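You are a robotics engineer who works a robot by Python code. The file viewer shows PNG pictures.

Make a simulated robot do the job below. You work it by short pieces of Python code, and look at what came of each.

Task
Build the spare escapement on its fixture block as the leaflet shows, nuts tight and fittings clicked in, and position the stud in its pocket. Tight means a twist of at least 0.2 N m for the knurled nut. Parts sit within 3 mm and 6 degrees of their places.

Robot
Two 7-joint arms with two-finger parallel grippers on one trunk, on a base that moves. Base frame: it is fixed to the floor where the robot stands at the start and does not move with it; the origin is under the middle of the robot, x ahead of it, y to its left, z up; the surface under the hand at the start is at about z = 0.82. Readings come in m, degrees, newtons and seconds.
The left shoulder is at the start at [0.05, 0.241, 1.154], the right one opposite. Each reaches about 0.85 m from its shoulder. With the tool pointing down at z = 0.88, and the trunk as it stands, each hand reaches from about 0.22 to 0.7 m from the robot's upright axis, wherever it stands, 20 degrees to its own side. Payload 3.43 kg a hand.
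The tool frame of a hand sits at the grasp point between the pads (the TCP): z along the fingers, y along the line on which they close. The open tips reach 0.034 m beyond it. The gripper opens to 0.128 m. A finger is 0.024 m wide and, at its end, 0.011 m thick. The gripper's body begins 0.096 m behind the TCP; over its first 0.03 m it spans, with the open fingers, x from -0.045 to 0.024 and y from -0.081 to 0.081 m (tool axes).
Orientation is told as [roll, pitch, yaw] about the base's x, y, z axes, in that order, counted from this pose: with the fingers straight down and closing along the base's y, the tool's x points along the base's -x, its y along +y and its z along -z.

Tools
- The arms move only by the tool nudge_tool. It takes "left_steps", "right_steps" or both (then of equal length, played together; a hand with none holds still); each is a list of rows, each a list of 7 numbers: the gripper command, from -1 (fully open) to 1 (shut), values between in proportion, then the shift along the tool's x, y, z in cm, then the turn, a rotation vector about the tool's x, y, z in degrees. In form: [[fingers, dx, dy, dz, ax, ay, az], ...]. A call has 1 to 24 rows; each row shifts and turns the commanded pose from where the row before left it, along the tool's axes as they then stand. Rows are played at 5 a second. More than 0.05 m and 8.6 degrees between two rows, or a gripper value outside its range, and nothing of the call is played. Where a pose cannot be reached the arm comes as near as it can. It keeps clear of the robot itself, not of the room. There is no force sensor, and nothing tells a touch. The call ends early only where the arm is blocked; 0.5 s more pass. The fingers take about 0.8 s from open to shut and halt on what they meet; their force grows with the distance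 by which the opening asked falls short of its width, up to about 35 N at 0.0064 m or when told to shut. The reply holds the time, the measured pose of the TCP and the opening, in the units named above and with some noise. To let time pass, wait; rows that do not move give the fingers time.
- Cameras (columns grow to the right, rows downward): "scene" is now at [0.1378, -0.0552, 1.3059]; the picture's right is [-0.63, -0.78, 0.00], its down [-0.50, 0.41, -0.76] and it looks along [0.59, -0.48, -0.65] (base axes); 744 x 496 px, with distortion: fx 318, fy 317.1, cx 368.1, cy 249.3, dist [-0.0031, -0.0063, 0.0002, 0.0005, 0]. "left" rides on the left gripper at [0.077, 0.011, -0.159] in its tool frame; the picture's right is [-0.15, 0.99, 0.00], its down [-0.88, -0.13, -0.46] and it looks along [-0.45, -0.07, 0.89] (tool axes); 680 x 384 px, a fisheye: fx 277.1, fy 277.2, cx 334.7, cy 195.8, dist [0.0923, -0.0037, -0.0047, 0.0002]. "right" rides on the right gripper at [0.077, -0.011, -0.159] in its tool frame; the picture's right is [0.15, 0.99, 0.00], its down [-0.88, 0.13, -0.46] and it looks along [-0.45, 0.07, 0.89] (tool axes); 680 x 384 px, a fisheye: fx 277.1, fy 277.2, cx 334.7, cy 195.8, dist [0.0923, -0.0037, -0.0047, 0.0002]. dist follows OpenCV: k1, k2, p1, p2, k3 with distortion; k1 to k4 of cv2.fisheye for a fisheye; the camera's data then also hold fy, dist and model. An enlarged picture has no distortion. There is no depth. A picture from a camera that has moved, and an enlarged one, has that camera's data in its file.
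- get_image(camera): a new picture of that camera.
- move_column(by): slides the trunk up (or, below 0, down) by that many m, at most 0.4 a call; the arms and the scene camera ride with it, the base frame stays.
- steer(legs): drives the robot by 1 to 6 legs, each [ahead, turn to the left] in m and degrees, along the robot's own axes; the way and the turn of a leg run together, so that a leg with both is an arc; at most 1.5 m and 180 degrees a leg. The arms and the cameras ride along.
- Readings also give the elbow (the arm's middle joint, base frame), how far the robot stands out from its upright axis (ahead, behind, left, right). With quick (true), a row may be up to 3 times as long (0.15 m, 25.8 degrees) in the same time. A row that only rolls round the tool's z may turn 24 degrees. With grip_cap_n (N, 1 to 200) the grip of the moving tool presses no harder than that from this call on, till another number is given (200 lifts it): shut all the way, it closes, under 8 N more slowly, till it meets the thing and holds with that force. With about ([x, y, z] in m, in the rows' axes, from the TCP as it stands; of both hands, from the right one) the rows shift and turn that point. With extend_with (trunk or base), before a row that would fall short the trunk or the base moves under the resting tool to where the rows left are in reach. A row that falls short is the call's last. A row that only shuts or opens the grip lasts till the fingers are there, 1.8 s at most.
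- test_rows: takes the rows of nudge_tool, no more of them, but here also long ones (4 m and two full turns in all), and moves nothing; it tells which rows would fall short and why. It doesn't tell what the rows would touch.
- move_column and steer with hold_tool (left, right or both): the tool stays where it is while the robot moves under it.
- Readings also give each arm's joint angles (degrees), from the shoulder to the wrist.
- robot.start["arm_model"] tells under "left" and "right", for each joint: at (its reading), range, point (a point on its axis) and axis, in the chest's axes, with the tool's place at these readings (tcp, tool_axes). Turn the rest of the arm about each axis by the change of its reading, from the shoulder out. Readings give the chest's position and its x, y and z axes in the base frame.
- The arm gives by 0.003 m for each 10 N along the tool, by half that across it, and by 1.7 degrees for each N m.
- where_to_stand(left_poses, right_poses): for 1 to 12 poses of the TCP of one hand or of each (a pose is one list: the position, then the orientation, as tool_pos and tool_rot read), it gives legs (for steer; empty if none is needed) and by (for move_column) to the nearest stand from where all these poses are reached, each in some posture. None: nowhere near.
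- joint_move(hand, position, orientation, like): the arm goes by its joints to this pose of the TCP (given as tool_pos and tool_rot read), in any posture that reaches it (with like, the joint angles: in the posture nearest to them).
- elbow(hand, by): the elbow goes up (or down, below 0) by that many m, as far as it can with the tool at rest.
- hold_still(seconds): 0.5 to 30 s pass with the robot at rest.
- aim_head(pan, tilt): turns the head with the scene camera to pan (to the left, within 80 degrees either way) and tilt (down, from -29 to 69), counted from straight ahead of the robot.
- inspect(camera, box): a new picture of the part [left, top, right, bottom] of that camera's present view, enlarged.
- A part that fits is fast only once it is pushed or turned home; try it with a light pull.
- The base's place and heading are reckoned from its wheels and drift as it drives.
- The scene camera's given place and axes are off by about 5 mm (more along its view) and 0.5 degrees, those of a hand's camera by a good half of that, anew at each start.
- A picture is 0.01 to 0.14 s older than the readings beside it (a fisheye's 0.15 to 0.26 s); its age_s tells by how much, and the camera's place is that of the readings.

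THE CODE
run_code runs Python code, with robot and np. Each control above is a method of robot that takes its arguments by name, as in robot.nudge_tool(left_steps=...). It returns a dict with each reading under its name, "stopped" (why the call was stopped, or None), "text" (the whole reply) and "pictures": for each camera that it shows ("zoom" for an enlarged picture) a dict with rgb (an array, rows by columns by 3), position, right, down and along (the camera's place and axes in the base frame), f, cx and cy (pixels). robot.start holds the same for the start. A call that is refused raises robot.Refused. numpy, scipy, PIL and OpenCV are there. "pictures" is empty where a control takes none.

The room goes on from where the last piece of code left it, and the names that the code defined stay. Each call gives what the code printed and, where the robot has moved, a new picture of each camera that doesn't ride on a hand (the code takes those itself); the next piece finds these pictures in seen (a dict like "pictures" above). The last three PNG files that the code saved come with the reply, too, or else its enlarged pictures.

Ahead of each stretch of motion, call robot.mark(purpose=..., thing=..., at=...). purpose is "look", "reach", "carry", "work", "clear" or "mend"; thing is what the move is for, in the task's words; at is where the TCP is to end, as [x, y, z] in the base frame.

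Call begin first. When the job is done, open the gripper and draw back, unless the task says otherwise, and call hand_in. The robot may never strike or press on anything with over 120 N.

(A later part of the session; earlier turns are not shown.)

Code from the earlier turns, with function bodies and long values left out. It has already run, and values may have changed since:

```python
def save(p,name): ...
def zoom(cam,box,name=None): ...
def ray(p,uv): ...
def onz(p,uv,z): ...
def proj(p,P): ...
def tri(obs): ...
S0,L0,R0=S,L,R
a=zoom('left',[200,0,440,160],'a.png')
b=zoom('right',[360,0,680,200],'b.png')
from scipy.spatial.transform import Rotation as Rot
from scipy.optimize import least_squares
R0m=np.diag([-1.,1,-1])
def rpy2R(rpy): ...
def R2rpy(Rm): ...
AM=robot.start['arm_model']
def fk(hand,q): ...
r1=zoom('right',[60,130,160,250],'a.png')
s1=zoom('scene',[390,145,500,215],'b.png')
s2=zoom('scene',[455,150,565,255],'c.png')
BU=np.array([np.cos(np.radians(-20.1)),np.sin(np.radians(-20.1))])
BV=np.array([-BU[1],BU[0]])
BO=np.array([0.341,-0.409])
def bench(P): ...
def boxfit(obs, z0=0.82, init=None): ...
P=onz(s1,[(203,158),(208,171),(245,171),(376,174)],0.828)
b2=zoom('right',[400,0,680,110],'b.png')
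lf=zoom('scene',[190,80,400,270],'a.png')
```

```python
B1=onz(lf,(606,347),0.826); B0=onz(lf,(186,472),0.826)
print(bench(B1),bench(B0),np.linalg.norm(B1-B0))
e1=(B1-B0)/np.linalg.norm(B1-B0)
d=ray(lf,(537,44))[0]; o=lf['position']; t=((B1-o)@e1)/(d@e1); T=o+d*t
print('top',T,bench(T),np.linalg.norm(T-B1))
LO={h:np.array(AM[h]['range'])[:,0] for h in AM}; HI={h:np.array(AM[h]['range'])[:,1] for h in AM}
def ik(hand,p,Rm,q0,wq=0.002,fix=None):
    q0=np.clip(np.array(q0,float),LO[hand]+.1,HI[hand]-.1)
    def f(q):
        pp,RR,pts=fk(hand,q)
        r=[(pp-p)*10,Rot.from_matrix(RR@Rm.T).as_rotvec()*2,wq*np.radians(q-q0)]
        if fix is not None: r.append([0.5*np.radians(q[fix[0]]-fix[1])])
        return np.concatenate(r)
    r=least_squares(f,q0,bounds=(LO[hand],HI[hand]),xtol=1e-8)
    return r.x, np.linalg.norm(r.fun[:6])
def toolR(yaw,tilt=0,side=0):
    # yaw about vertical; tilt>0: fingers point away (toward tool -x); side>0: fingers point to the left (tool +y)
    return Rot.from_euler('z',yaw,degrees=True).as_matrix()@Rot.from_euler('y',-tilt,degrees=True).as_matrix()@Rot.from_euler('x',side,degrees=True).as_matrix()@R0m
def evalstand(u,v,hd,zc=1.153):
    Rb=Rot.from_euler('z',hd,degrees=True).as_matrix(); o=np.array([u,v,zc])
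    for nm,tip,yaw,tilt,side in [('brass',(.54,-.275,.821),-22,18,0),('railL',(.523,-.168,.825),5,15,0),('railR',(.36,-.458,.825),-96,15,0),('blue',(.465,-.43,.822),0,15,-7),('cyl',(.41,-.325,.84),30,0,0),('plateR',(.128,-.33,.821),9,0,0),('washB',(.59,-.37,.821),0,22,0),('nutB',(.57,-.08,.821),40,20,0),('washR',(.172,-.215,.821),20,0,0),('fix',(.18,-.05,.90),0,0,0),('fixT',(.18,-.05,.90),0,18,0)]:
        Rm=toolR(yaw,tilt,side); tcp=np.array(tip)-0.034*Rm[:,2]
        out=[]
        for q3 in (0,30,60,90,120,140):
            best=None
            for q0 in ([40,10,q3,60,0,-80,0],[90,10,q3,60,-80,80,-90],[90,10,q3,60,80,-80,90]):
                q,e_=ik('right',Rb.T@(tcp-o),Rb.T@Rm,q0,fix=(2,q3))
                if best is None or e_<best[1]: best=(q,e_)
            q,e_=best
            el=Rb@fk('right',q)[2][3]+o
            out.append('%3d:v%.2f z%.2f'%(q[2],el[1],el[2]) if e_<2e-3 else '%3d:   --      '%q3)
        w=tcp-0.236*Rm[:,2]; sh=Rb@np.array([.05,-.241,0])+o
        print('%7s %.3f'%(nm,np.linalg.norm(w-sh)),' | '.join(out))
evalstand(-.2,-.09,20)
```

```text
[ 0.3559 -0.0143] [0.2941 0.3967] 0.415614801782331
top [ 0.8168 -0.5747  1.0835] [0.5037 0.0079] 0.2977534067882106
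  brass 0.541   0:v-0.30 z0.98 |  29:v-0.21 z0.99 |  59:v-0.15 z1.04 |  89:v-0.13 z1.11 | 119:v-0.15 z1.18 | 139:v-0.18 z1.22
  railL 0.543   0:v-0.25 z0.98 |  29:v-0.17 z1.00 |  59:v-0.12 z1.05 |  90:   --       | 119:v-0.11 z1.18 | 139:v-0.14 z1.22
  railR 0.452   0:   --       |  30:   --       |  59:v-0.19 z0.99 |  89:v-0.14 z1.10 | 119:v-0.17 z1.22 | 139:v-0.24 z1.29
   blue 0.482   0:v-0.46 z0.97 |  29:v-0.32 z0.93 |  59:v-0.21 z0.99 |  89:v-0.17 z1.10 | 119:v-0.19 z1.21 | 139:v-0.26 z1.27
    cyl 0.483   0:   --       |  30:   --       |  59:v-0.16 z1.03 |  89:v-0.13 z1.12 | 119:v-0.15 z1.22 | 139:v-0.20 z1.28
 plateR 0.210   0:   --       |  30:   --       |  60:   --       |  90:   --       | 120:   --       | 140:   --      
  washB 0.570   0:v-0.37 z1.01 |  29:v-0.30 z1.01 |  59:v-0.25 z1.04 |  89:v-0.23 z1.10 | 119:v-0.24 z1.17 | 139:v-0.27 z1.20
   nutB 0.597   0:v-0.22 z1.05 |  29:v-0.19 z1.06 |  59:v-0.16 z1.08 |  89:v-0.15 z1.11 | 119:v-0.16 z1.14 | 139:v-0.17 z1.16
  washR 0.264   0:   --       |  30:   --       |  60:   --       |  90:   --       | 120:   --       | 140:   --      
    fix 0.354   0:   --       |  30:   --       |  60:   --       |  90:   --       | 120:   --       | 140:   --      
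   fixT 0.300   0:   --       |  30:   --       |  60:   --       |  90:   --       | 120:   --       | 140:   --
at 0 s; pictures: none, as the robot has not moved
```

```python
def ik_swivel(hand,p,Rm,sw):
    # analytic-ish: swivel 0 = elbow down, +90 = outward, 180 = up. returns list of q within limits
    sg=1 if hand=='left' else -1
    Sh=np.array([.05,sg*.2411,0]); W=p-0.236*Rm[:,2]; D=W-Sh; d=np.linalg.norm(D); n=D/d
    l1=np.hypot(.31,.02); l2=np.hypot(.3,.02)
    if d>l1+l2-1e-4: return []
    x=(l1**2-l2**2+d*d)/(2*d); h=np.sqrt(max(l1**2-x*x,0))
    dn=np.array([0,0,-1.]); dn=dn-n*(dn@n); dn/=np.linalg.norm(dn); out=np.cross(n,dn)*sg
    E=Sh+n*x+h*(np.cos(np.radians(sw))*dn+np.sin(np.radians(sw))*out)
    q4=np.pi-np.arccos(np.clip((l1**2+l2**2-d*d)/(2*l1*l2),-1,1))+np.arctan2(.02,.31)+np.arctan2(.02,.3)
    q=np.array([0,0,0,np.degrees(q4),0,0,0.]); _,_,pts=fk(hand,q)
    def fr(a_,b_):
        a_=a_/np.linalg.norm(a_); c_=np.cross(a_,b_); c_/=np.linalg.norm(c_); return np.stack([a_,c_,np.cross(a_,c_)],1)
    Rs=fr(D,E-Sh)@fr(pts[5]-Sh,pts[3]-Sh).T
    res=[]
    ax=AX0[hand]
    def decomp(Rm_,axs):
        lab=''.join('XYZ'[int(np.argmax(abs(a_)))] for a_ in axs); s_=np.array([np.sign(a_[np.argmax(abs(a_))]) for a_ in axs])
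        e_=Rot.from_matrix(Rm_).as_euler(lab,degrees=True)
        alt=np.array([e_[0]+180,-e_[1] if lab[0]==lab[2] else 180-e_[1],e_[2]+180])
        return [((v*s_)+180)%360-180 for v in (e_,alt)]
    R4=Rot.from_rotvec(ax[3]*q4).as_matrix()
    Rw=(Rs@R4).T@Rm@R0m.T
    for s_ in decomp(Rs,ax[:3]):
        for w_ in decomp(Rw,ax[4:]):
            q=np.r_[s_,np.degrees(q4),w_]
            if np.all(q>=LO[hand]) and np.all(q<=HI[hand]): res.append((q,E))
    return res
AX0={}
for h in AM:
    Ra=fk(h,[0]*7)[1]; A=[]
    for i in range(7):
        q=np.zeros(7); q[i]=10; v=Rot.from_matrix(fk(h,q)[1]@Ra.T).as_rotvec(); A.append(np.round(v/np.linalg.norm(v)))
    AX0[h]=np.array(A); print(h,AX0[h].tolist())
import warnings; warnings.filterwarnings('ignore')
p,Rm,pts=fk('right',robot.start['right_joint angles'])
for sw in range(120,160,10): print(sw,ik_swivel('right',p,Rm,sw))
G=[('brass',(.54,-.275,.821),-22,18,0),('railL',(.523,-.168,.825),5,15,0),('railR',(.36,-.458,.825),-96,15,0),('blue',(.465,-.43,.822),0,15,-7),('cyl',(.41,-.325,.84),30,0,0),('plateR',(.128,-.33,.821),9,0,0),('washB',(.59,-.37,.821),0,22,0),('nutB',(.57,-.08,.821),40,20,0),('washR',(.172,-.215,.821),20,0,0),('stud',(.25,-.30,.85),20,0,0),('fix',(.18,-.05,.90),0,0,0),('fixT',(.18,-.05,.90),0,18,0)]
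def evalstand(u,v,hd,zc=1.153):
    Rb=Rot.from_euler('z',hd,degrees=True).as_matrix(); o=np.array([u,v,zc])
    for nm,tip,yaw,tilt,side in G:
        Rm=toolR(yaw,tilt,side); tcp=np.array(tip)-0.034*Rm[:,2]; out=[]
        for sw in range(0,181,20):
            res=ik_swivel('right',Rb.T@(tcp-o),Rb.T@Rm,sw)
            out.append('%5.2f/%d'%((Rb@res[0][1]+o)[1],len(res)) if res else '   --  ')
        w=tcp-0.236*Rm[:,2]; sh=Rb@np.array([.05,-.241,0])+o
        print('%7s %.3f'%(nm,np.linalg.norm(w-sh)),' '.join(out))
print(' '*13,' '.join('%7d'%s for s in range(0,181,20)))
evalstand(-.2,-.09,20); print(); evalstand(-.2,-.02,10);print(); evalstand(-.2,0.0,20)
```

```text
left [[-0.0, -1.0, -0.0], [1.0, 0.0, -0.0], [0.0, 0.0, 1.0], [-0.0, -1.0, 0.0], [0.0, 0.0, 1.0], [-0.0, -1.0, 0.0], [0.0, 0.0, 1.0]]
right [[0.0, -1.0, -0.0], [-1.0, 0.0, -0.0], [0.0, -0.0, -1.0], [0.0, -1.0, -0.0], [0.0, 0.0, -1.0], [0.0, -1.0, 0.0], [0.0, 0.0, -1.0]]
120 [(array([  1.7404, 136.0311,  17.3453,  98.1025, 138.8879, -97.5753,  18.2645]), array([ 0.0622, -0.452 ,  0.2277])), (array([   1.7404,  136.0311,   17.3453,   98.1025,  -41.1121,   97.5753, -161.7355]), array([ 0.0622, -0.452 ,  0.2277]))]
130 [(array([  3.9789, 143.2666,   9.1987,  98.1025, 144.7686, -92.8359,  12.217 ]), array([ 0.0524, -0.424 ,  0.2511])), (array([   3.9789,  143.2666,    9.1987,   98.1025,  -35.2314,   92.8359, -167.783 ]), array([ 0.0524, -0.424 ,  0.2511]))]
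140 []
150 []
                    0      20      40      60      80     100     120     140     160     180
  brass 0.541 -0.27/1 -0.32/1 -0.36/2 -0.39/2 -0.41/2 -0.41/2 -0.39/2    --      --      --  
  railL 0.543 -0.24/1 -0.29/2 -0.33/2 -0.36/2 -0.37/2 -0.37/2 -0.35/2 -0.32/2    --      --  
  railR 0.452    --      --      --   -0.52/2 -0.54/2 -0.55/2 -0.52/2 -0.48/2 -0.42/2    --  
   blue 0.482 -0.34/1 -0.41/1 -0.46/2 -0.51/2 -0.53/2 -0.53/2 -0.51/4 -0.47/2 -0.42/2    --  
    cyl 0.483    --      --      --   -0.47/1 -0.50/2 -0.50/2 -0.47/2 -0.43/1    --      --  
 plateR 0.210    --      --      --      --      --      --      --      --      --      --  
  washB 0.570 -0.33/1 -0.37/1 -0.40/2 -0.43/2 -0.44/2 -0.44/2 -0.43/2    --      --      --  
   nutB 0.597 -0.22/1 -0.24/2 -0.26/2 -0.27/2 -0.28/2 -0.28/2 -0.27/2 -0.26/2    --      --  
  washR 0.264    --      --      --   -0.49/2 -0.51/2 -0.51/2 -0.47/4 -0.40/2    --      --  
   stud 0.322    --      --      --   -0.52/2 -0.56/2 -0.56/4 -0.52/2 -0.47/2    --      --  
    fix 0.354    --      --      --      --   -0.34/2 -0.34/2 -0.33/2 -0.29/2    --      --  
   fixT 0.300    --      --      --      --   -0.31/2 -0.31/2 -0.30/2 -0.26/2 -0.22/2 -0.17/2

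  brass 0.576 -0.25/1 -0.28/1 -0.31/2 -0.33/2 -0.35/2 -0.35/2 -0.33/2 -0.31/2    --      --  
  railL 0.571 -0.21/1 -0.25/2 -0.28/2 -0.31/2 -0.32/2 -0.32/2 -0.30/2 -0.28/2    --      --  
  railR 0.501    --      --      --   -0.46/2 -0.48/2 -0.49/2 -0.47/2 -0.43/2 -0.38/2    --  
   blue 0.531 -0.32/1 -0.37/1 -0.41/1 -0.45/2 -0.47/2 -0.47/2 -0.45/2 -0.42/2 -0.38/1    --  
    cyl 0.526    --      --   -0.39/2 -0.42/1 -0.44/1 -0.44/1 -0.42/1 -0.39/2    --      --  
 plateR 0.258    --      --      --   -0.51/2 -0.55/2 -0.55/2 -0.53/2 -0.48/2 -0.40/2    --  
  washB 0.615    --      --      --      --      --      --      --      --      --      --  
   nutB 0.623    --      --      --      --      --      --      --      --      --      --  
  washR 0.290    --      --      --   -0.47/2 -0.49/2 -0.49/2 -0.46/4 -0.40/2    --      --  
   stud 0.364    --      --      --   -0.48/2 -0.51/2 -0.52/2 -0.49/2 -0.43/2    --      --  
    fix 0.351    --      --      --      --   -0.35/2 -0.35/2 -0.33/2 -0.28/2    --      --  
   fixT 0.286    --      --      --      --   -0.33/2 -0.33/2 -0.31/2 -0.27/2 -0.21/2    --  

  brass 0.540 -0.23/1 -0.27/1 -0.32/2 -0.35/2 -0.37/2 -0.37/2 -0.35/2    --      --      --  
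  railL 0.529 -0.19/1 -0.24/2 -0.29/2 -0.32/2 -0.34/2 -0.34/2 -0.32/2    --      --      --  
  railR 0.478    --      --      --   -0.45/2 -0.47/2 -0.48/2 -0.46/2 -0.42/2 -0.37/2 -0.31/2
   blue 0.508 -0.30/1 -0.35/2 -0.40/1 -0.44/2 -0.46/2 -0.46/2 -0.45/2 -0.41/2 -0.37/1 -0.31/1
    cyl 0.496    --      --      --   -0.42/2 -0.44/1 -0.44/1 -0.42/1 -0.38/2 -0.33/2    --  
 plateR 0.240    --      --      --   -0.47/4 -0.51/4 -0.52/2 -0.50/2 -0.46/2 -0.39/2 -0.31/1
  washB 0.588 -0.29/1 -0.32/2 -0.34/1 -0.36/1 -0.37/1 -0.37/1 -0.36/1    --      --      --  
   nutB 0.579 -0.18/1 -0.21/2 -0.24/2 -0.26/2 -0.27/2 -0.27/2 -0.26/2 -0.23/2    --      --  
  washR 0.250    --      --      --   -0.45/2 -0.49/2 -0.49/2 -0.45/2 -0.39/2    --      --  
   stud 0.335    --      --      --   -0.47/2 -0.50/2 -0.50/2 -0.47/2 -0.42/2 -0.35/1    --  
    fix 0.297    --      --      --      --   -0.34/2 -0.35/2 -0.32/4 -0.28/2    --      --  
   fixT 0.231    --      --      --      --   -0.32/2 -0.32/2 -0.30/4 -0.25/2    --      --
at 0 s; pictures: none, as the robot has not moved
```

```python
G=[('brass',(.54,-.275,.821),-22,12,0),('railL',(.523,-.168,.825),5,10,0),('railR',(.36,-.458,.825),-96,15,0),('blue',(.465,-.43,.822),0,15,-7),('cyl',(.41,-.325,.84),30,0,0),('plateR',(.128,-.33,.821),9,0,0),('plateRh',(.128,-.33,.92),9,0,0),('washB',(.59,-.37,.821),-10,27,0),('nutB',(.57,-.08,.821),40,20,0),('washR',(.172,-.215,.821),20,0,0),('stud',(.25,-.30,.85),20,0,0),('studh',(.25,-.30,.95),20,0,0),('nutR',(.32,-.30,.821),20,0,0),('fix',(.18,-.05,.90),0,0,0),('fixh',(.18,-.05,.98),0,0,0),('fixT',(.15,-.05,.96),0,15,0),('forkF',(.10,.06,.89),0,0,0)]
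def rng(v):
    if not v: return '-'
    return '%d..%d'%(min(v),max(v)) + ('' if len(v)==(max(v)-min(v))//5+1 else '*')
def evalstand(u,v,hd,zc=1.153):
    print('stand',u,v,hd,zc)
    Rb=Rot.from_euler('z',hd,degrees=True).as_matrix(); o=np.array([u,v,zc])
    for nm,tip,yaw,tilt,side in G:
        Rm=toolR(yaw,tilt,side); tcp=np.array(tip)-0.034*Rm[:,2]; ok=[];safe=[]; worst=0
        for sw in range(0,181,5):
            res=[(q,E) for q,E in ik_swivel('right',Rb.T@(tcp-o),Rb.T@Rm,sw) if q[1]<90 and np.all(q>LO['right']+3) and np.all(q<HI['right']-3)]
            if res:
                ok.append(sw); ev=(Rb@res[0][1]+o)[1]; worst=min(worst,ev)
                if ev>-0.425: safe.append(sw)
        w=tcp-0.236*Rm[:,2]; sh=Rb@np.array([.05,-.241,0])+o
        print('%8s %.3f ok %-10s safe %-10s worst %.2f'%(nm,np.linalg.norm(w-sh),rng(ok),rng(safe),worst))
evalstand(-.2,0.04,15); evalstand(-.2,0.04,15,1.22); evalstand(-.21,0.10,15,1.20); evalstand(-.2,0.08,5,1.2)
```

```text
stand -0.2 0.04 15 1.153
   brass 0.586 ok 0..135     safe 0..135     worst -0.30
   railL 0.569 ok 0..135     safe 0..135     worst -0.29
   railR 0.507 ok 45..115    safe 45..65     worst -0.44
    blue 0.536 ok 0..120     safe 0..120     worst -0.42
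     cyl 0.522 ok 45..120    safe 45..120    worst -0.41
  plateR 0.271 ok 65..180*   safe 165..180   worst -0.48
 plateRh 0.267 ok 70..70     safe -          worst -0.48
   washB 0.591 ok 0..135     safe 0..135     worst -0.34
    nutB 0.595 ok 0..140     safe 0..140     worst -0.23
   washR 0.271 ok 65..95     safe -          worst -0.47
    stud 0.361 ok 65..90     safe -          worst -0.48
   studh 0.366 ok 75..80     safe -          worst -0.47
    nutR 0.431 ok 55..110    safe 55..60     worst -0.45
     fix 0.299 ok 70..130    safe 70..130    worst -0.35
    fixh 0.314 ok 75..135    safe 75..135    worst -0.35
    fixT 0.224 ok -          safe -          worst 0.00
   forkF 0.306 ok 70..170    safe 70..170    worst -0.22
stand -0.2 0.04 15 1.22
   brass 0.597 ok 0..140     safe 0..140     worst -0.28
   railL 0.580 ok 0..140     safe 0..140     worst -0.27
   railR 0.520 ok 0..125     safe 0..125*    worst -0.43
    blue 0.549 ok 0..130     safe 0..130     worst -0.41
     cyl 0.532 ok 5..125     safe 5..125     worst -0.40
  plateR 0.294 ok 50..160*   safe 50..160*   worst -0.47
 plateRh 0.266 ok 65..180*   safe 170..180   worst -0.48
   washB 0.605 ok 0..145     safe 0..145     worst -0.31
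    nutB 0.608 ok 0..140     safe 0..140     worst -0.19
   washR 0.294 ok 50..105    safe 50..60     worst -0.46
    stud 0.374 ok 55..100    safe 55..55     worst -0.47
   studh 0.360 ok 65..85     safe -          worst -0.47
    nutR 0.446 ok 40..115    safe 40..70     worst -0.44
     fix 0.303 ok 65..130    safe 65..130    worst -0.35
    fixh 0.300 ok 70..130    safe 70..130    worst -0.35
    fixT 0.213 ok -          safe -          worst 0.00
   forkF 0.311 ok 60..160    safe 60..160    worst -0.22
stand -0.21 0.1 15 1.2
   brass 0.613 ok -          safe -          worst 0.00
   railL 0.588 ok 0..140     safe 0..140     worst -0.23
   railR 0.550 ok 0..125     safe 0..125     worst -0.37
    blue 0.580 ok 0..135     safe 0..135     worst -0.35
     cyl 0.556 ok 0..130     safe 0..130     worst -0.34
  plateR 0.328 ok 55..180*   safe 55..180*   worst -0.41
 plateRh 0.310 ok 65..180*   safe 65..180*   worst -0.42
   washB 0.628 ok -          safe -          worst 0.00
    nutB 0.612 ok -          safe -          worst 0.00
   washR 0.307 ok 55..95     safe 55..95     worst -0.42
    stud 0.401 ok 55..95     safe 55..95     worst -0.42
   studh 0.394 ok 65..180*   safe 65..180*   worst -0.42
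    nutR 0.469 ok 40..115    safe 40..115    worst -0.39
     fix 0.289 ok 65..120    safe 65..120    worst -0.34
    fixh 0.292 ok 75..120    safe 75..120    worst -0.34
    fixT 0.194 ok -          safe -          worst 0.00
   forkF 0.271 ok 65..145    safe 65..145    worst -0.23
stand -0.2 0.08 5 1.2
   brass 0.635 ok -          safe -          worst 0.00
   railL 0.615 ok -          safe -          worst 0.00
   railR 0.560 ok 0..130     safe 0..130     worst -0.39
    blue 0.590 ok 0..140     safe 0..140     worst -0.35
     cyl 0.572 ok 0..135     safe 0..135     worst -0.34
  plateR 0.329 ok 55..95     safe 55..65     worst -0.46
 plateRh 0.311 ok 65..80     safe -          worst -0.46
   washB 0.644 ok -          safe -          worst 0.00
    nutB 0.641 ok -          safe -          worst 0.00
   washR 0.326 ok 55..110    safe 55..70     worst -0.44
    stud 0.414 ok 55..110    safe 55..70     worst -0.44
   studh 0.406 ok 65..105    safe -          worst -0.44
    nutR 0.484 ok 35..125    safe 35..125    worst -0.41
     fix 0.328 ok 65..135    safe 65..135    worst -0.34
    fixh 0.331 ok 70..140    safe 70..140    worst -0.34
    fixT 0.235 ok -          safe -          worst 0.00
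   forkF 0.317 ok 65..165    safe 65..165    worst -0.23
at 0 s; pictures: none, as the robot has not moved
```

```python
for pos,yaw in [((0.38,-0.25,1.08),90),((0.38,-0.25,1.08),130),((0.38,-0.28,1.05),160),((0.40,-0.26,1.05),140),((0.40,-0.26,1.05),-170)]:
    print(pos,yaw)
    for sw in (75,85,95,105):
        for q,E in ik_swivel('right',np.array(pos)-[0,0,1.153],toolR(yaw),sw):
            if q[1]<90 and q[5]>0: print('  ',sw,q.round(0),E.round(2))
# brass pick and place postures at the planned stand
def st2robot(u,v,hd,P,zc=1.153):
    Rb=Rot.from_euler('z',hd,degrees=True).as_matrix(); return Rb.T@(np.array(P)-[u,v,zc]),Rb
for nm,tip,yaw,tilt in [('pick',(.54,-.275,.821),158,-19),('pick2',(.54,-.275,.821),-22,19),('place',(.18,-.05,.89),0,-19),('place2',(.18,-.05,.89),180,19),('place3',(.18,-.05,.89),180,-19)]:
    Rm=toolR(yaw,tilt); p,Rb=st2robot(-.22,.1,15,np.array(tip)-0.034*Rm[:,2])
    print(nm)
    for sw in (60,80,100):
        for q,E in ik_swivel('right',p,Rb.T@Rm,sw):
            if q[1]<90 and q[5]>0: print('  ',sw,q.round(0),E.round(2))
```

```text
(0.38, -0.25, 1.08) 90
   85 [110.  57. -82. 113. -69. 107. 151.] [ 0.23 -0.49  0.07]
   95 [ 125.   56. -100.  113.  -65.  100.  147.] [ 0.21 -0.49  0.1 ]
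   105 [ 138.   54. -117.  113.  -60.   92.  144.] [ 0.19 -0.48  0.14]
(0.38, -0.25, 1.08) 130
   85 [110.  57. -82. 113. -69. 107. 111.] [ 0.23 -0.49  0.07]
   95 [ 125.   56. -100.  113.  -65.  100.  107.] [ 0.21 -0.49  0.1 ]
   105 [ 138.   54. -117.  113.  -60.   92.  104.] [ 0.19 -0.48  0.14]
(0.38, -0.28, 1.05) 160
   75 [ 90.  60. -64. 116. -78. 113.  78.] [ 0.22 -0.5   0.01]
   85 [107.  63. -85. 116. -73. 105.  76.] [ 0.2  -0.51  0.05]
   95 [ 125.   62. -106.  116.  -69.   97.   73.] [ 0.19 -0.51  0.09]
   105 [ 141.   58. -125.  116.  -64.   89.   69.] [ 0.17 -0.5   0.13]
(0.4, -0.26, 1.05) 140
   75 [ 91.  55. -65. 112. -80. 113.  99.] [ 0.24 -0.48  0.01]
   85 [105.  57. -83. 112. -75. 105.  97.] [ 0.23 -0.49  0.05]
   95 [ 120.   57. -101.  112.  -70.   97.   94.] [ 0.21 -0.49  0.09]
   105 [ 134.   54. -118.  112.  -65.   89.   91.] [ 0.2  -0.48  0.13]
(0.4, -0.26, 1.05) -170
   75 [ 91.  55. -65. 112. -80. 113.  49.] [ 0.24 -0.48  0.01]
   85 [105.  57. -83. 112. -75. 105.  47.] [ 0.23 -0.49  0.05]
   95 [ 120.   57. -101.  112.  -70.   97.   44.] [ 0.21 -0.49  0.09]
   105 [ 134.   54. -118.  112.  -65.   89.   41.] [ 0.2  -0.48  0.13]
pick
   60 [  67.   43.  -47.   41. -130.   76.   29.] [ 0.27 -0.44 -0.08]
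   80 [  75.   46.  -72.   41. -112.   70.   32.] [ 0.27 -0.45 -0.05]
   100 [ 85.  47. -98.  41. -94.  63.  34.] [ 0.28 -0.45 -0.02]
pick2
   60 [  67.   43.  -47.   41. -130.   76. -151.] [ 0.27 -0.44 -0.08]
   80 [  75.   46.  -72.   41. -112.   70. -148.] [ 0.27 -0.45 -0.05]
   100 [  85.   47.  -98.   41.  -94.   63. -146.] [ 0.28 -0.45 -0.02]
place
   80 [  74.   57.  -71.  110.  -79.  105. -110.] [ 0.23 -0.49 -0.05]
   100 [ 104.   57. -108.  110.  -68.   89. -115.] [ 0.23 -0.49  0.04]
place2
   80 [ 74.  57. -71. 110. -79. 105.  70.] [ 0.23 -0.49 -0.05]
   100 [ 104.   57. -108.  110.  -68.   89.   65.] [ 0.23 -0.49  0.04]
place3
at 0 s; pictures: none, as the robot has not moved
```

```python
from scipy.ndimage import uniform_filter1d
LAST=dict(robot.start)
CMD={h:dict(p=np.array(LAST[h+'_tool_pos'],float),R=rpy2R(LAST[h+'_tool_rot']),g=-1.0) for h in('left','right')}
LOG=[]
def meas(h): return np.array(LAST[h+'_tool_pos'],float),rpy2R(LAST[h+'_tool_rot'])
def upd(r,show=True):
    LAST.update({k:v for k,v in r.items() if k not in('pictures',)})
    LOG.append({k:v for k,v in r.items() if k not in('pictures','text')})
    if r.get('stopped'): print('STOPPED:',r['stopped'])
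    return r
def state(h):
    p,Rm=meas(h); c=CMD[h]
    print('%s t=%.1f p=%s dp(mm)=%s drot=%s w=%.1f q=%s el=%s chest z=%.3f'%(h,LAST['time_s'],p,((p-c['p'])*1000).round(1),Rot.from_matrix(Rm@c['R'].T).as_rotvec(degrees=True).round(2),LAST[h+'_grip_width']*1000,np.round(LAST[h+'_joint angles']).astype(int).tolist(),np.round(LAST[h+'_elbow'],3).tolist(),LAST['chest position'][2]))
def gw(mm): return float(np.clip(1-2*mm/128.2,-1,1))
def torows(h,poses):
    p,Rm=CMD[h]['p'].copy(),CMD[h]['R'].copy(); rows=[]
    for P,Q,g in poses:
        rows.append([float(g)]+(Rm.T@(P-p)*100).tolist()+Rot.from_matrix(Rm.T@Q).as_rotvec(degrees=True).tolist()); p,Rm=P,Q
    return rows
def play(left=None,right=None,test=False,**kw):
    PP={h:list(v) for h,v in(('left',left),('right',right)) if v}
    n=max(len(v) for v in PP.values())
    for h in PP: PP[h]+= [PP[h][-1]]*(n-len(PP[h]))
    nch=int(np.ceil(n/24)); cuts=np.linspace(0,n,nch+1).round().astype(int)
    if test:
        idx=np.unique(np.linspace(0,n-1,min(n,24)).round().astype(int))
        r=robot.test_rows(**{h+'_steps':torows(h,[v[i] for i in idx]) for h,v in PP.items()}); print('test:',r['text']); return 'every row is in reach' in r['text']
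    for i0,i1 in zip(cuts[:-1],cuts[1:]):
        r=upd(robot.nudge_tool(**{h+'_steps':torows(h,v[i0:i1]) for h,v in PP.items()},**kw))
        for h,v in PP.items(): CMD[h]=dict(p=v[i1-1][0].copy(),R=v[i1-1][1].copy(),g=v[i1-1][2])
        if r.get('stopped'): print(r['text']); break
    return r
def interp(W,v=0.04,w=7.5,smooth=0.12,n=None):
    # W rows: x,y,z,yaw,tilt,side,grip (first row = start). rounded corners, eased ends
    W=np.array(W,float); d=np.diff(W,axis=0)
    c=np.maximum(np.maximum(np.linalg.norm(d[:,:3],axis=1)/v,np.linalg.norm(d[:,3:6],axis=1)/w),1e-3)
    s=np.r_[0,np.cumsum(c)]; T=s[-1]; M=600
    t=np.linspace(0,T,M); X=np.stack([np.interp(t,s,W[:,k]) for k in range(7)],1)
    k=max(1,int(M*min(smooth*10,T*0.6)/T)); k+=1-k%2
    X=np.vstack([np.repeat(X[:1],k//2,0),X,np.repeat(X[-1:],k//2,0)]); X=uniform_filter1d(X,k,axis=0,mode='nearest')
    N=n or int(np.ceil(T*len(X)/M))
    return X[np.linspace(0,len(X)-1,N+1).round().astype(int)][1:]
def toposes(X): return [(x[:3].copy(),toolR(*x[3:6]),float(np.clip(x[6],-1,1))) for x in X]
robot.mark(purpose='reach',thing='left hand toward the left cover plate, clear of the leaflet view',at=[0.45,0.10,1.10])
W=[[*CMD['left']['p'],0.1,0,0,-1],[0.45,0.10,1.10,-15,0,0,-1]]
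P_=toposes(interp(W)); 
if play(left=P_,test=True): r=play(left=P_); print(r['text'])
state('left')
robot.mark(purpose='reach',thing='brass strip',at=[0.40,-0.27,1.09])
r=upd(robot.joint_move(hand='right',position=[0.40,-0.27,1.09],orientation=[0,0,165],like=[120,55,-98,110,-67,100,70]))
print(r['text'])
CMD['right']=dict(p=np.array([0.40,-0.27,1.09]),R=toolR(165),g=-1.); state('right')
```

```text
test: every row is in reach
time_s: 1.8
left_tool_pos: [0.4499, 0.0991, 1.1022]
left_tool_rot: [0.0, 0.2, -14.7]
left_grip_width: 0.1282
left_joint angles: [114.6, 25.8, -90.0, 89.1, -67.6, 100.9, -129.3]
left_elbow: [0.314, 0.356, 1.2766]
right_tool_pos: [0.3468, -0.3706, 1.2003]
right_tool_rot: [0.1, 0.1, 0.0]
right_grip_width: 0.1282
right_joint angles: [-6.7, 124.8, 35.2, 98.1, -50.0, 106.8, -152.5]
right_elbow: [0.0925, -0.4881, 1.3378]
left joints allow a turn about the tool's z of: [40.0, -330.0]
trunk travel left (down, up): [-0.325, 0.076]
robot x, y, heading: [0.0006, -0.0013, 0.0]
stands out: [0.498, 0.28, 0.418, 0.562]
chest position: [0.0003, 0.0005, 1.1526]
chest axes: [[1.0, 0.0, -0.0001], [0.0, 1.0, -0.0001], [0.0001, 0.0001, 1.0]]
head pan, tilt: [-39.2, 40.4]
left t=1.8 p=[0.4499 0.0991 1.1022] dp(mm)=[-0.1 -0.9  2.2] drot=[0.05 0.19 0.3 ] w=128.2 q=[115, 26, -90, 89, -68, 101, -129] el=[0.314, 0.356, 1.277] chest z=1.153
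time_s: 6.6
left_tool_pos: [0.45, 0.099, 1.1027]
left_tool_rot: [0.0, 0.1, -15.2]
left_grip_width: 0.1282
left_joint angles: [115.5, 25.8, -91.3, 89.1, -66.9, 100.0, -130.2]
left_elbow: [0.3089, 0.3588, 1.2777]
right_tool_pos: [0.4003, -0.2718, 1.0887]
right_tool_rot: [0.1, -0.2, 164.8]
right_grip_width: 0.1282
right_joint angles: [118.2, 57.0, -92.8, 107.9, -68.4, 105.0, 68.6]
right_elbow: [0.2187, -0.4899, 1.2412]
trunk travel left (down, up): [-0.325, 0.076]
robot x, y, heading: [0.0006, -0.0013, 0.0]
stands out: [0.499, 0.28, 0.418, 0.553]
chest position: [-0.0001, -0.0004, 1.1555]
chest axes: [[1.0, 0.0, 0.0], [0.0, 1.0, 0.0001], [0.0, -0.0001, 1.0]]
head pan, tilt: [-39.2, 40.4]
right t=6.6 p=[ 0.4003 -0.2718  1.0887] dp(mm)=[ 0.3 -1.8 -1.3] drot=[-0.04  0.22 -0.2 ] w=128.2 q=[118, 57, -93, 108, -68, 105, 69] el=[0.219, -0.49, 1.241] chest z=1.155
at 7 s; pictures: scene
```

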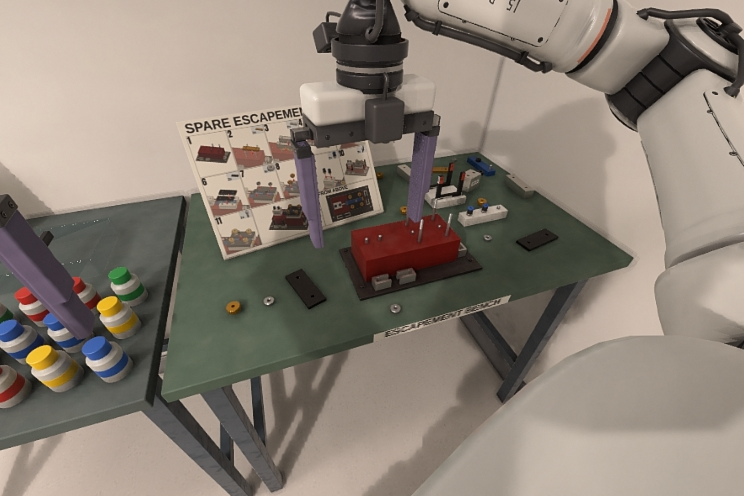

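```python
z=zoom('scene',[180,130,260,185],'a.png')
z=zoom('scene',[190,170,270,225],'b.png')
z=zoom('scene',[200,205,280,262],'c.png')
```

```text
at 7 s; pictures: a.png, b.png, c.png
```

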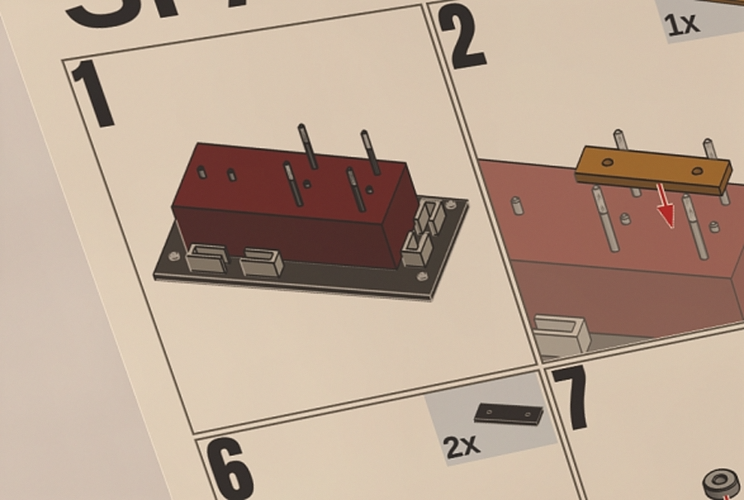

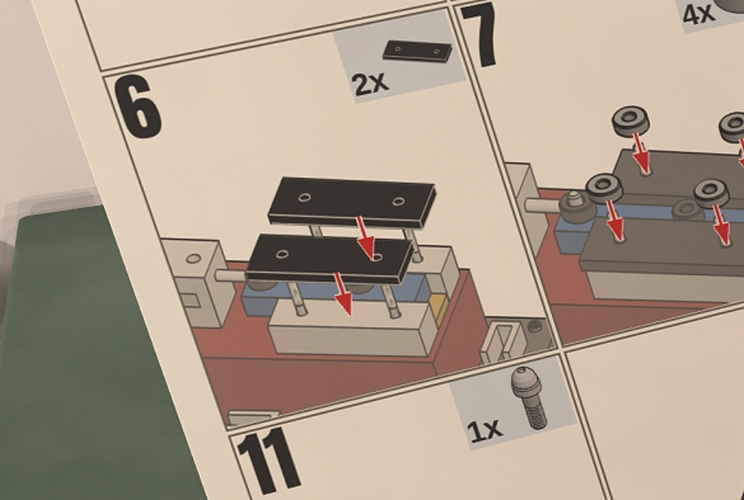

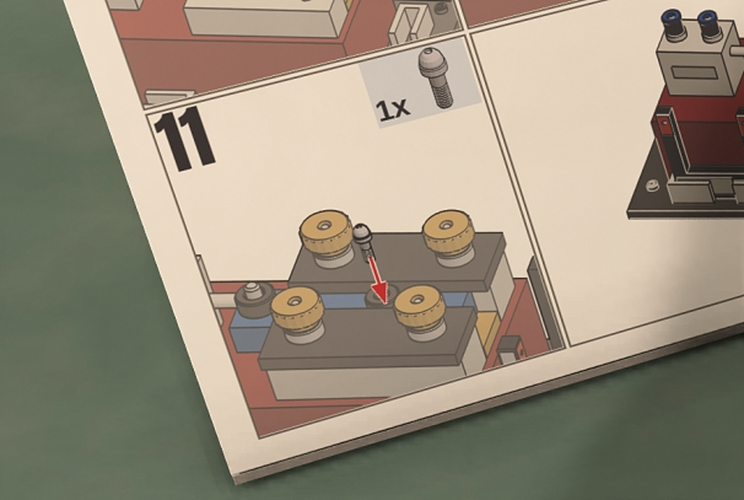

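```python
g1=zoom('scene',[270,0,470,260],'a.png')
R1=robot.get_image(camera='right')['pictures']['right']; save(R1,'b.png')
g2=zoom('scene',[385,170,455,235],'c.png')
```

```text
at 7 s; pictures: a.png, b.png, c.png
```

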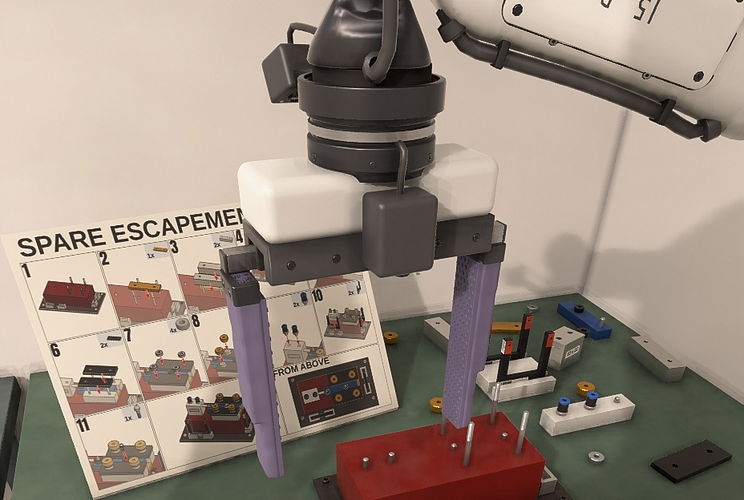

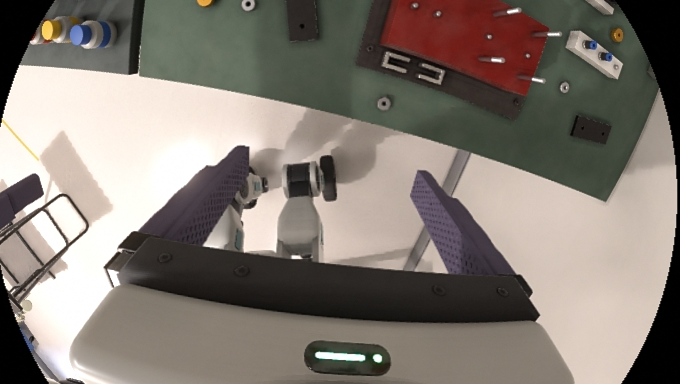

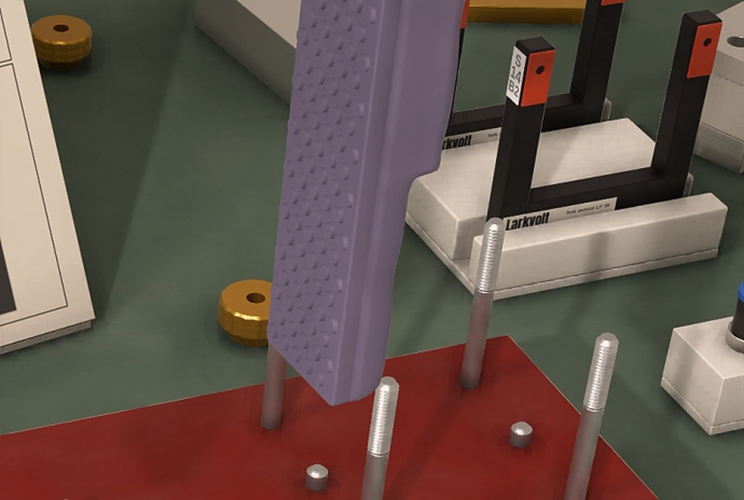

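```python
print('edge',bench(onz(R1,[(138,76),(604,201),(660,92)],0.82)))
w1=zoom('right',[400,130,660,280],'a.png')
w2=zoom('right',[230,130,370,270],'b.png')
# gripper body size
p,Rm=meas('right')
def ontool(pic,uv,p,Rm,axis,val):
    o=Rm.T@(pic['position']-p); d=(Rm.T@ray(pic,uv).T).T
    return o+d*((val-o[axis])/d[:,axis])[:,None]
print(ontool(g1,[(258,175),(262,243),(497,160),(493,213),(272,283),(490,248)],p,Rm,0,-0.024)*1000)
print(ontool(g2,[(268,342),(331,405),(400,181)],p,Rm,1,0.064)*1000, ontool(g2,[(268,342),(331,405),(400,181)],p,Rm,1,-0.064)*1000)
```

```text
edge [[ 0.0108  0.4859]
 [-0.0022 -0.4932]
 [ 0.2816 -0.5194]]
[[ -24.      -66.0036 -146.7707]
 [ -24.      -67.7166 -117.3672]
 [ -24.       59.5823 -141.1575]
 [ -24.       61.1525 -115.0298]
 [ -24.      -64.994   -97.4497]
 [ -24.       62.0477  -96.1484]]
[[ 14.2237  64.      38.986 ]
 [ -8.8097  64.      38.4198]
 [-21.3685  64.     -14.2337]] [[-190.0154  -64.     -121.9522]
 [-198.5769  -64.     -122.1626]
 [-203.2449  -64.     -141.7337]]
at 7 s; pictures: a.png, b.png
```

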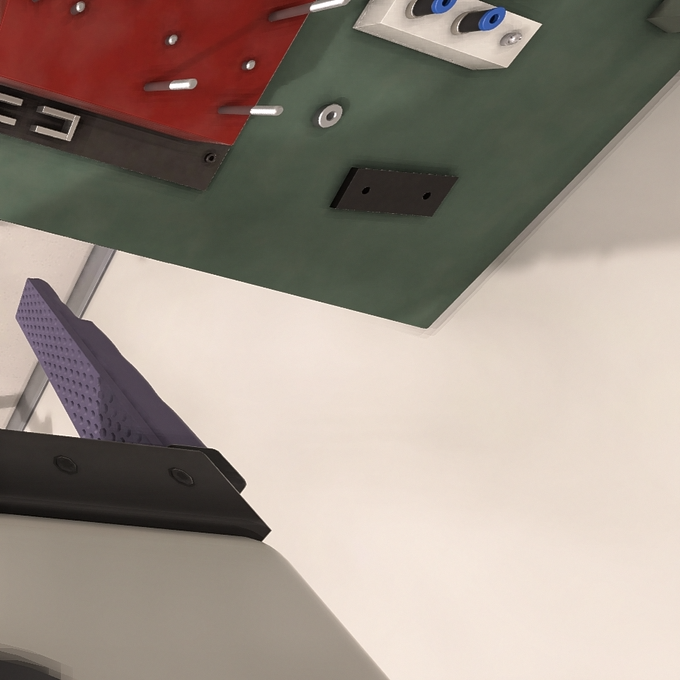

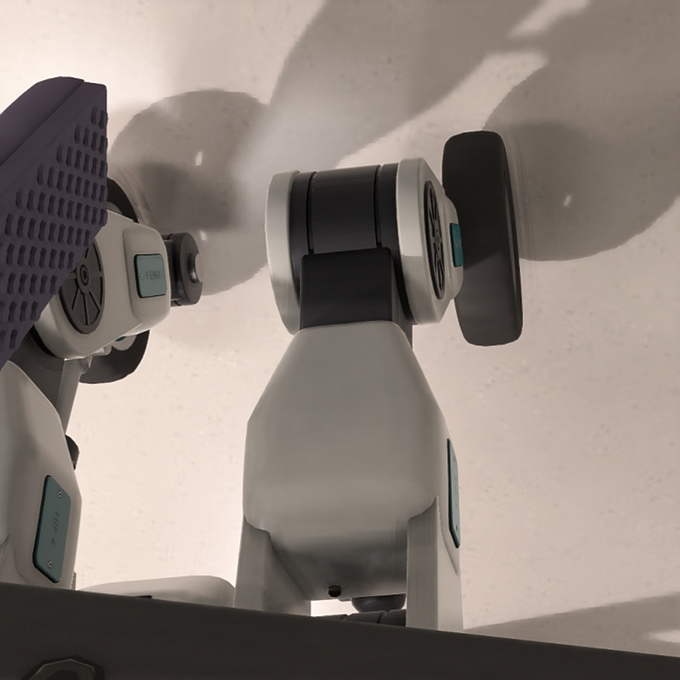

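```python
robot.mark(purpose='reach',thing='stand at the escapement bench for the brass strip',at=[0.543,-0.544,1.09])
r=upd(robot.steer(legs=[[0,-70.1],[0.162,0],[0.151,65]]))
print(r['text'])
r=upd(robot.aim_head(pan=-32,tilt=50))
print(r['text'])
```

```text
time_s: 14.0
left_tool_pos: [0.6241, -0.2098, 1.1024]
left_tool_rot: [-0.1, 0.2, -23.2]
left_grip_width: 0.1282
left_joint angles: [115.4, 25.9, -91.2, 89.1, -66.9, 100.0, -130.2]
left_elbow: [0.522, 0.0661, 1.2778]
right_tool_pos: [0.5228, -0.5684, 1.0897]
right_tool_rot: [0.0, -0.2, 157.0]
right_grip_width: 0.1282
right_joint angles: [118.1, 56.9, -92.6, 107.8, -68.4, 105.1, 68.5]
right_elbow: [0.3071, -0.7608, 1.2394]
trunk travel left (down, up): [-0.326, 0.075]
robot x, y, heading: [0.1678, -0.2478, -7.8]
stands out: [0.499, 0.28, 0.418, 0.553]
chest position: [0.164, -0.2464, 1.1544]
chest axes: [[0.9905, -0.1377, 0.0003], [0.1377, 0.9905, 0.0002], [-0.0003, -0.0002, 1.0]]
head pan, tilt: [-39.2, 40.4]
time_s: 15.1
left_tool_pos: [0.6244, -0.2095, 1.1022]
left_tool_rot: [-0.1, 0.2, -23.2]
left_grip_width: 0.1282
left_joint angles: [115.4, 25.9, -91.2, 89.1, -66.9, 100.1, -130.2]
left_elbow: [0.522, 0.0661, 1.2778]
right_tool_pos: [0.5233, -0.5681, 1.0898]
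right_tool_rot: [0.0, -0.2, 157.0]
right_grip_width: 0.1282
right_joint angles: [118.1, 56.9, -92.6, 107.8, -68.4, 105.1, 68.5]
right_elbow: [0.3071, -0.7608, 1.2394]
trunk travel left (down, up): [-0.326, 0.075]
robot x, y, heading: [0.1679, -0.2478, -7.8]
stands out: [0.499, 0.28, 0.418, 0.553]
chest position: [0.1643, -0.2463, 1.1544]
chest axes: [[0.9905, -0.1374, 0.0], [0.1374, 0.9905, 0.0], [0.0, 0.0, 1.0]]
head pan, tilt: [-32.1, 49.9]
at 15 s; pictures: scene
```

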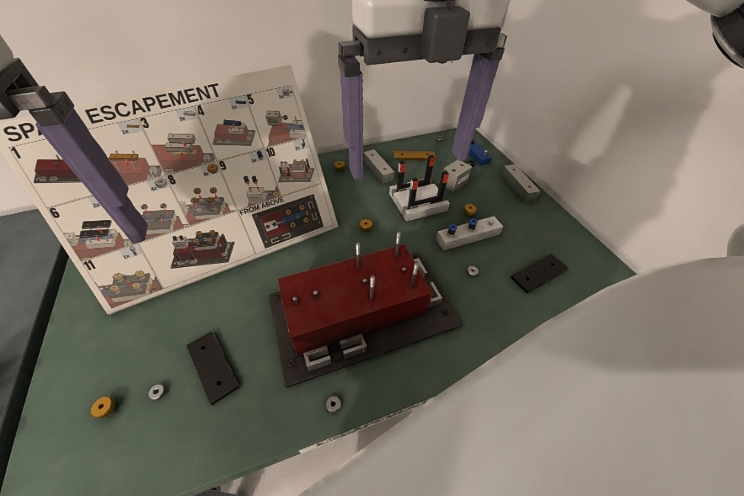

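```python
CAL={c:np.zeros(6) for c in('scene','left','right')}   # t (m), rotvec (rad) in camera frame
PICS={}
FULL={}
def camframe(p):
    M=np.stack([p['right'],p['down'],p['along']],1); U,_,Vt=np.linalg.svd(M); return U@Vt,np.array(p['position'],float)
def full(cam,key=None,name=None):
    p=dict(robot.get_image(camera=cam)['pictures'][cam]); p['cam']=cam; p['F']=camframe(p); p['t']=LAST['time_s']
    if cam!='scene': p['tool']=meas(cam); p['w']=LAST[cam+'_grip_width']
    FULL[cam]=p
    if key: PICS[key]=p
    if name: save(p,name)
    return p
def zm(cam,box,key=None,name=None):
    if cam not in FULL or FULL[cam]['t']!=LAST['time_s']: full(cam)
    f_=FULL[cam]; H,Wd=f_['rgb'].shape[:2]
    box=[int(max(0,box[0])),int(max(0,box[1])),int(min(Wd,box[2])),int(min(H,box[3]))]
    p=dict(robot.inspect(camera=cam,box=box)['pictures']['zoom'])
    for k in('cam','F','t','tool','w'):
        if k in f_: p[k]=f_[k]
    if key: PICS[key]=p
    if name: save(p,name)
    return p
def cor(p,cal=None,extra=None):
    if isinstance(p,str): p=PICS[p]
    c=(cal or CAL)[p['cam']]
    if extra is not None: c=c+extra
    Rc,o=p['F']; dR=Rc@Rot.from_rotvec(c[3:]).as_matrix()@Rc.T; A=dR@camframe(p)[0]
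    q=dict(p); q['position']=o+Rc@c[:3]; q['right'],q['down'],q['along']=A.T
    return q
def zat(cam,P,half=30,key=None,name=None):
    if cam not in FULL or FULL[cam]['t']!=LAST['time_s']: full(cam)
    u,v=proj(cor(FULL[cam]),np.array(P,float)); hx=half*(1.5 if cam=='scene' else 1)
    return zm(cam,[u-hx,v-half,u+hx,v+half],key,name)
def mount(p):
    Rc,o=p['F']; t,Rm=p['tool']; return (Rm.T@(o-t)*1000).round(2),Rot.from_matrix(Rm.T@Rc).as_rotvec(degrees=True).round(2)
for h in('left','right'):
    p,Rm=meas(h); CMD[h]['p'],CMD[h]['R']=p,Rm
full('scene','S2'); print(mount(full('left','L2','a.png'))); print(mount(full('right','R2','b.png')))
print(PICS['S2']['F'])
for p,t in((R0,(np.array([0.3468,-0.3706,1.2003]),rpy2R([0.1,0.1,0]))),(R1,(np.array([0.4003,-0.2718,1.0887]),rpy2R([0.1,-0.2,164.8]))),(L0,(np.array([0.3045,-0.0151,1.2111]),rpy2R([0,0,0.1])))):
    print(mount(dict(F=camframe(p),tool=t)))
```

```text
(array([  78.55,   11.12, -158.15]), array([-20.11, -23.39,  96.28]))
(array([  76.95,  -10.63, -159.37]), array([-22.36, -19.26,  79.97]))
(array([[-0.6426, -0.5863,  0.4933],
       [-0.7662,  0.4917, -0.4137],
       [-0.    , -0.6438, -0.7652]]), array([ 0.2945, -0.306 ,  1.2928]))
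(array([  77.48,  -12.12, -158.59]), array([-22.35, -19.39,  79.81]))
(array([  75.44,  -12.91, -159.49]), array([-22.28, -19.31,  80.02]))
(array([  76.48,   12.63, -159.9 ]), array([-19.98, -23.45,  96.3 ]))
at 15 s; pictures: a.png, b.png
```

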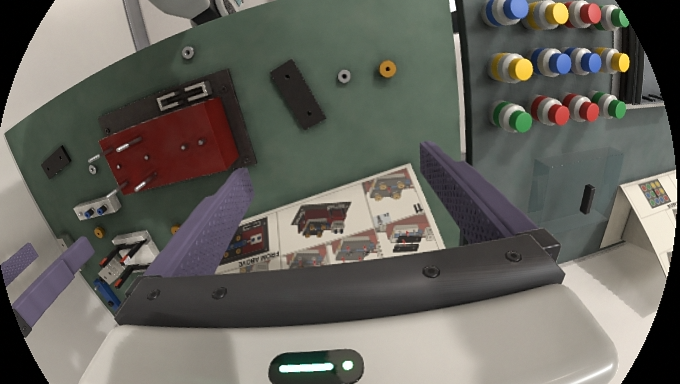

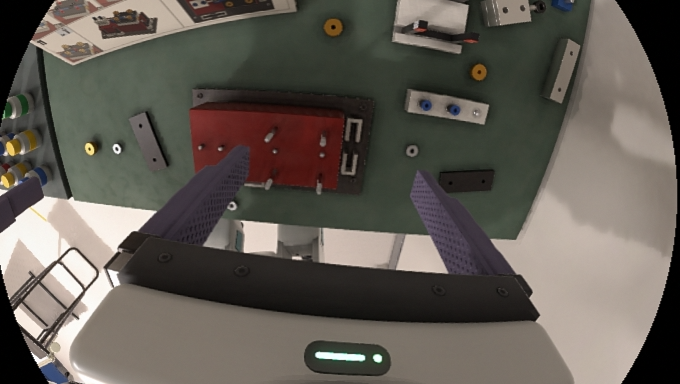

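```python
zm('right',[185,70,380,215],'R2f','a.png')
zm('left',[90,60,265,205],'L2f','b.png')
zm('scene',[262,225,472,392],'S2f','c.png')
```

```text
at 15 s; pictures: a.png, b.png, c.png
```

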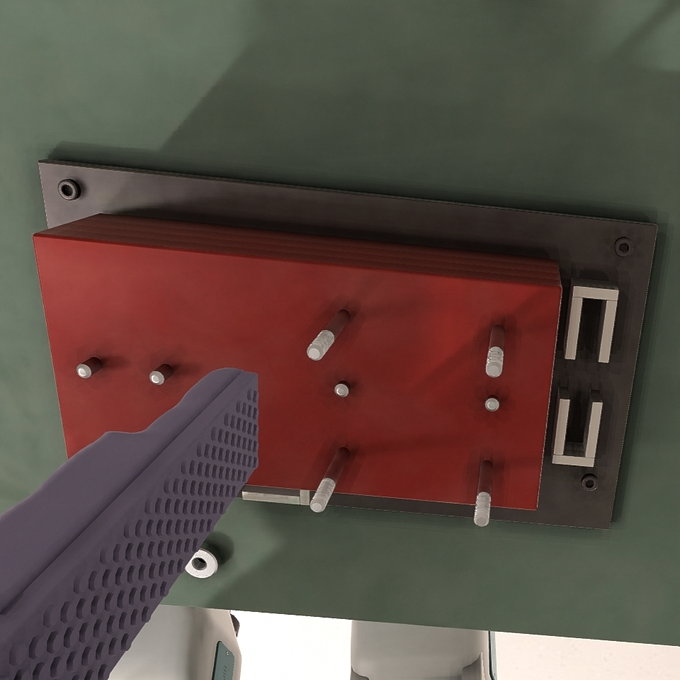

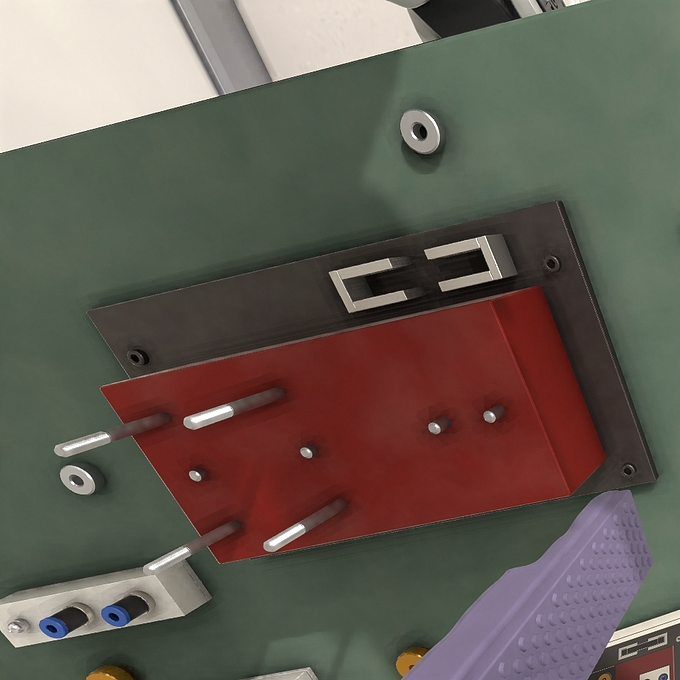

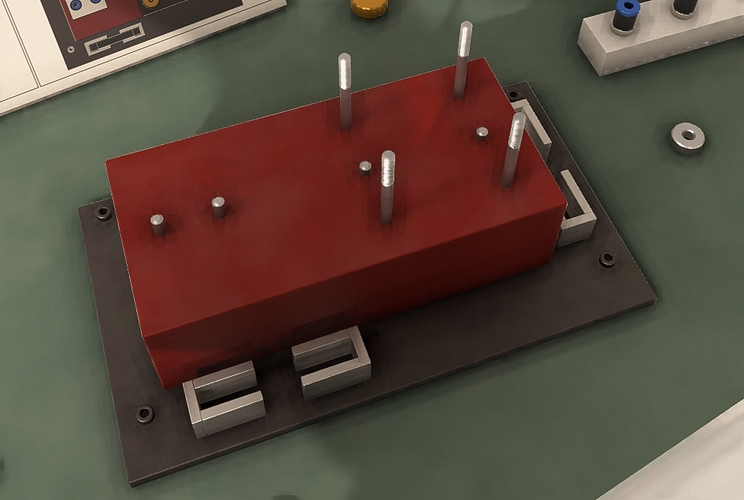

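```python
OBS={'R2f':dict(kBL=(33,235),kBR=(562,287),kFR=(536,509),bBL=(38,161),bBR=(658,226),bFR=(610,528),sBL=(68,189),sBR=(622,246),sFR=(589,482),tBL=(314,352),tBR=(494,369),tFL=(317,505),tFR=(481,519),d1=(342,390),d2=(492,404),c1=(83,371),c2=(156,378)),
'L2f':dict(kFR=(101,385),kBR=(218,563),kBL=(569,496),kFL=(491,299),bFR=(88,311),bFL=(556,201),bBL=(652,483),sFR=(134,357),sFL=(551,263),sBL=(627,470),tFR=(58,450),tFL=(187,422),tBR=(147,570),tBL=(267,546),d1=(306,453),d2=(194,476),c1=(489,416),c2=(433,428),wF=(419,131),wR=(76,480)),
'S2f':dict(kBL=(107,160),kBR=(484,57),kFR=(568,202),kFL=(142,336),bFL=(130,481),bFR=(657,296),bBL=(79,207),bBR=(526,82),sFL=(144,412),sFR=(607,257),sBL=(102,212),sBR=(514,94),tBL=(344,56),tBR=(466,24),tFL=(388,154),tFR=(520,115),d1=(365,165),d2=(482,131),c1=(157,218),c2=(218,201),wR=(688,135))}
OBS['R2f']['wF']=(199,563)
def BA(OBS,verbose=True):
    names=sorted({n for o in OBS.values() for n in o if sum(n in o2 for o2 in OBS.values())>1})
    X0=np.array([tri([(cor(k),o[n]) for k,o in OBS.items() if n in o])[0] for n in names])
    cams=['scene','left','right']; sg={'scene':[.004,.004,.006,.007,.007,.007],'left':[.002,.002,.003,.004,.004,.004],'right':[.002,.002,.003,.004,.004,.004]}
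    def f(x):
        cal={c:x[6*i:6*i+6] for i,c in enumerate(cams)}; X=x[18:].reshape(-1,3); r=[]
        for k,o in OBS.items():
            nn=[n for n in o if n in names]; q=cor(k,cal)
            r.append((proj(q,X[[names.index(n) for n in nn]])-np.array([o[n] for n in nn])).ravel()/0.8)
        r+= [cal[c]/np.array(sg[c]) for c in cams]
        return np.concatenate(r)
    r=least_squares(f,np.r_[np.concatenate([CAL[c] for c in cams]),X0.ravel()],x_scale=1e-3)
    for i,c in enumerate(cams): CAL[c]=r.x[6*i:6*i+6].copy(); print(c,(CAL[c][:3]*1000).round(2),np.degrees(CAL[c][3:]).round(2))
    print('rms',np.sqrt(np.mean(r.fun**2)))
    return dict(zip(names,r.x[18:].reshape(-1,3)))
PT=BA(OBS)
o=np.mean([PT[n] for n in('tBL','tBR','tFL','tFR')],0); o[2]=np.mean([PT[n][2] for n in('kBL','kBR','kFL','kFR')])
ex=PT['kBR']-PT['kBL']+PT['kFR']-PT['kFL']; ang=np.arctan2(ex[1],ex[0]); print(o,np.degrees(ang))
RF=Rot.from_euler('z',ang).as_matrix()
for n,P in PT.items(): print(n,((P-o)@RF*1000).round(1))
```

```text
scene [-0.2   2.45 -1.69] [ 0.42  0.3  -0.01]
left [-0.29  0.02  2.49] [0.05 0.18 0.08]
right [-0.13  0.47 -2.56] [-0.16  0.01 -0.08]
rms 0.6056475883222727
[ 0.4955 -0.5111  0.8896] -110.22602341652406
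bBL [-181.    71.2  -59. ]
bBR [101.9  71.1 -63.1]
bFL [-181.7  -89.1  -59.9]
bFR [102.1 -88.9 -63.2]
c1 [-138.6   -0.1   12.3]
c2 [-108.6   -0.2   12.3]
d1 [-32.6   0.2   5.3]
d2 [32.2  0.1  5.2]
kBL [-156.2   51.     1.2]
kBR [57.  51.3 -0.6]
kFL [-157.6  -51.3    1. ]
kFR [ 56.8 -51.5  -1.7]
sBL [-168.7   60.7  -57.2]
sBR [ 86.5  61.1 -57.4]
sFL [-168.9  -60.9  -55.7]
sFR [ 86.4 -60.8 -57.5]
tBL [-32.6  30.9  56.1]
tBR [32.5 31.  55.5]
tFL [-32.5 -31.   56. ]
tFR [ 32.5 -30.9  55.8]
wF [-125.5 -132.9  -60.3]
wR [176.4  -0.8 -62.3]
at 15 s; pictures: none, as the robot has not moved
```

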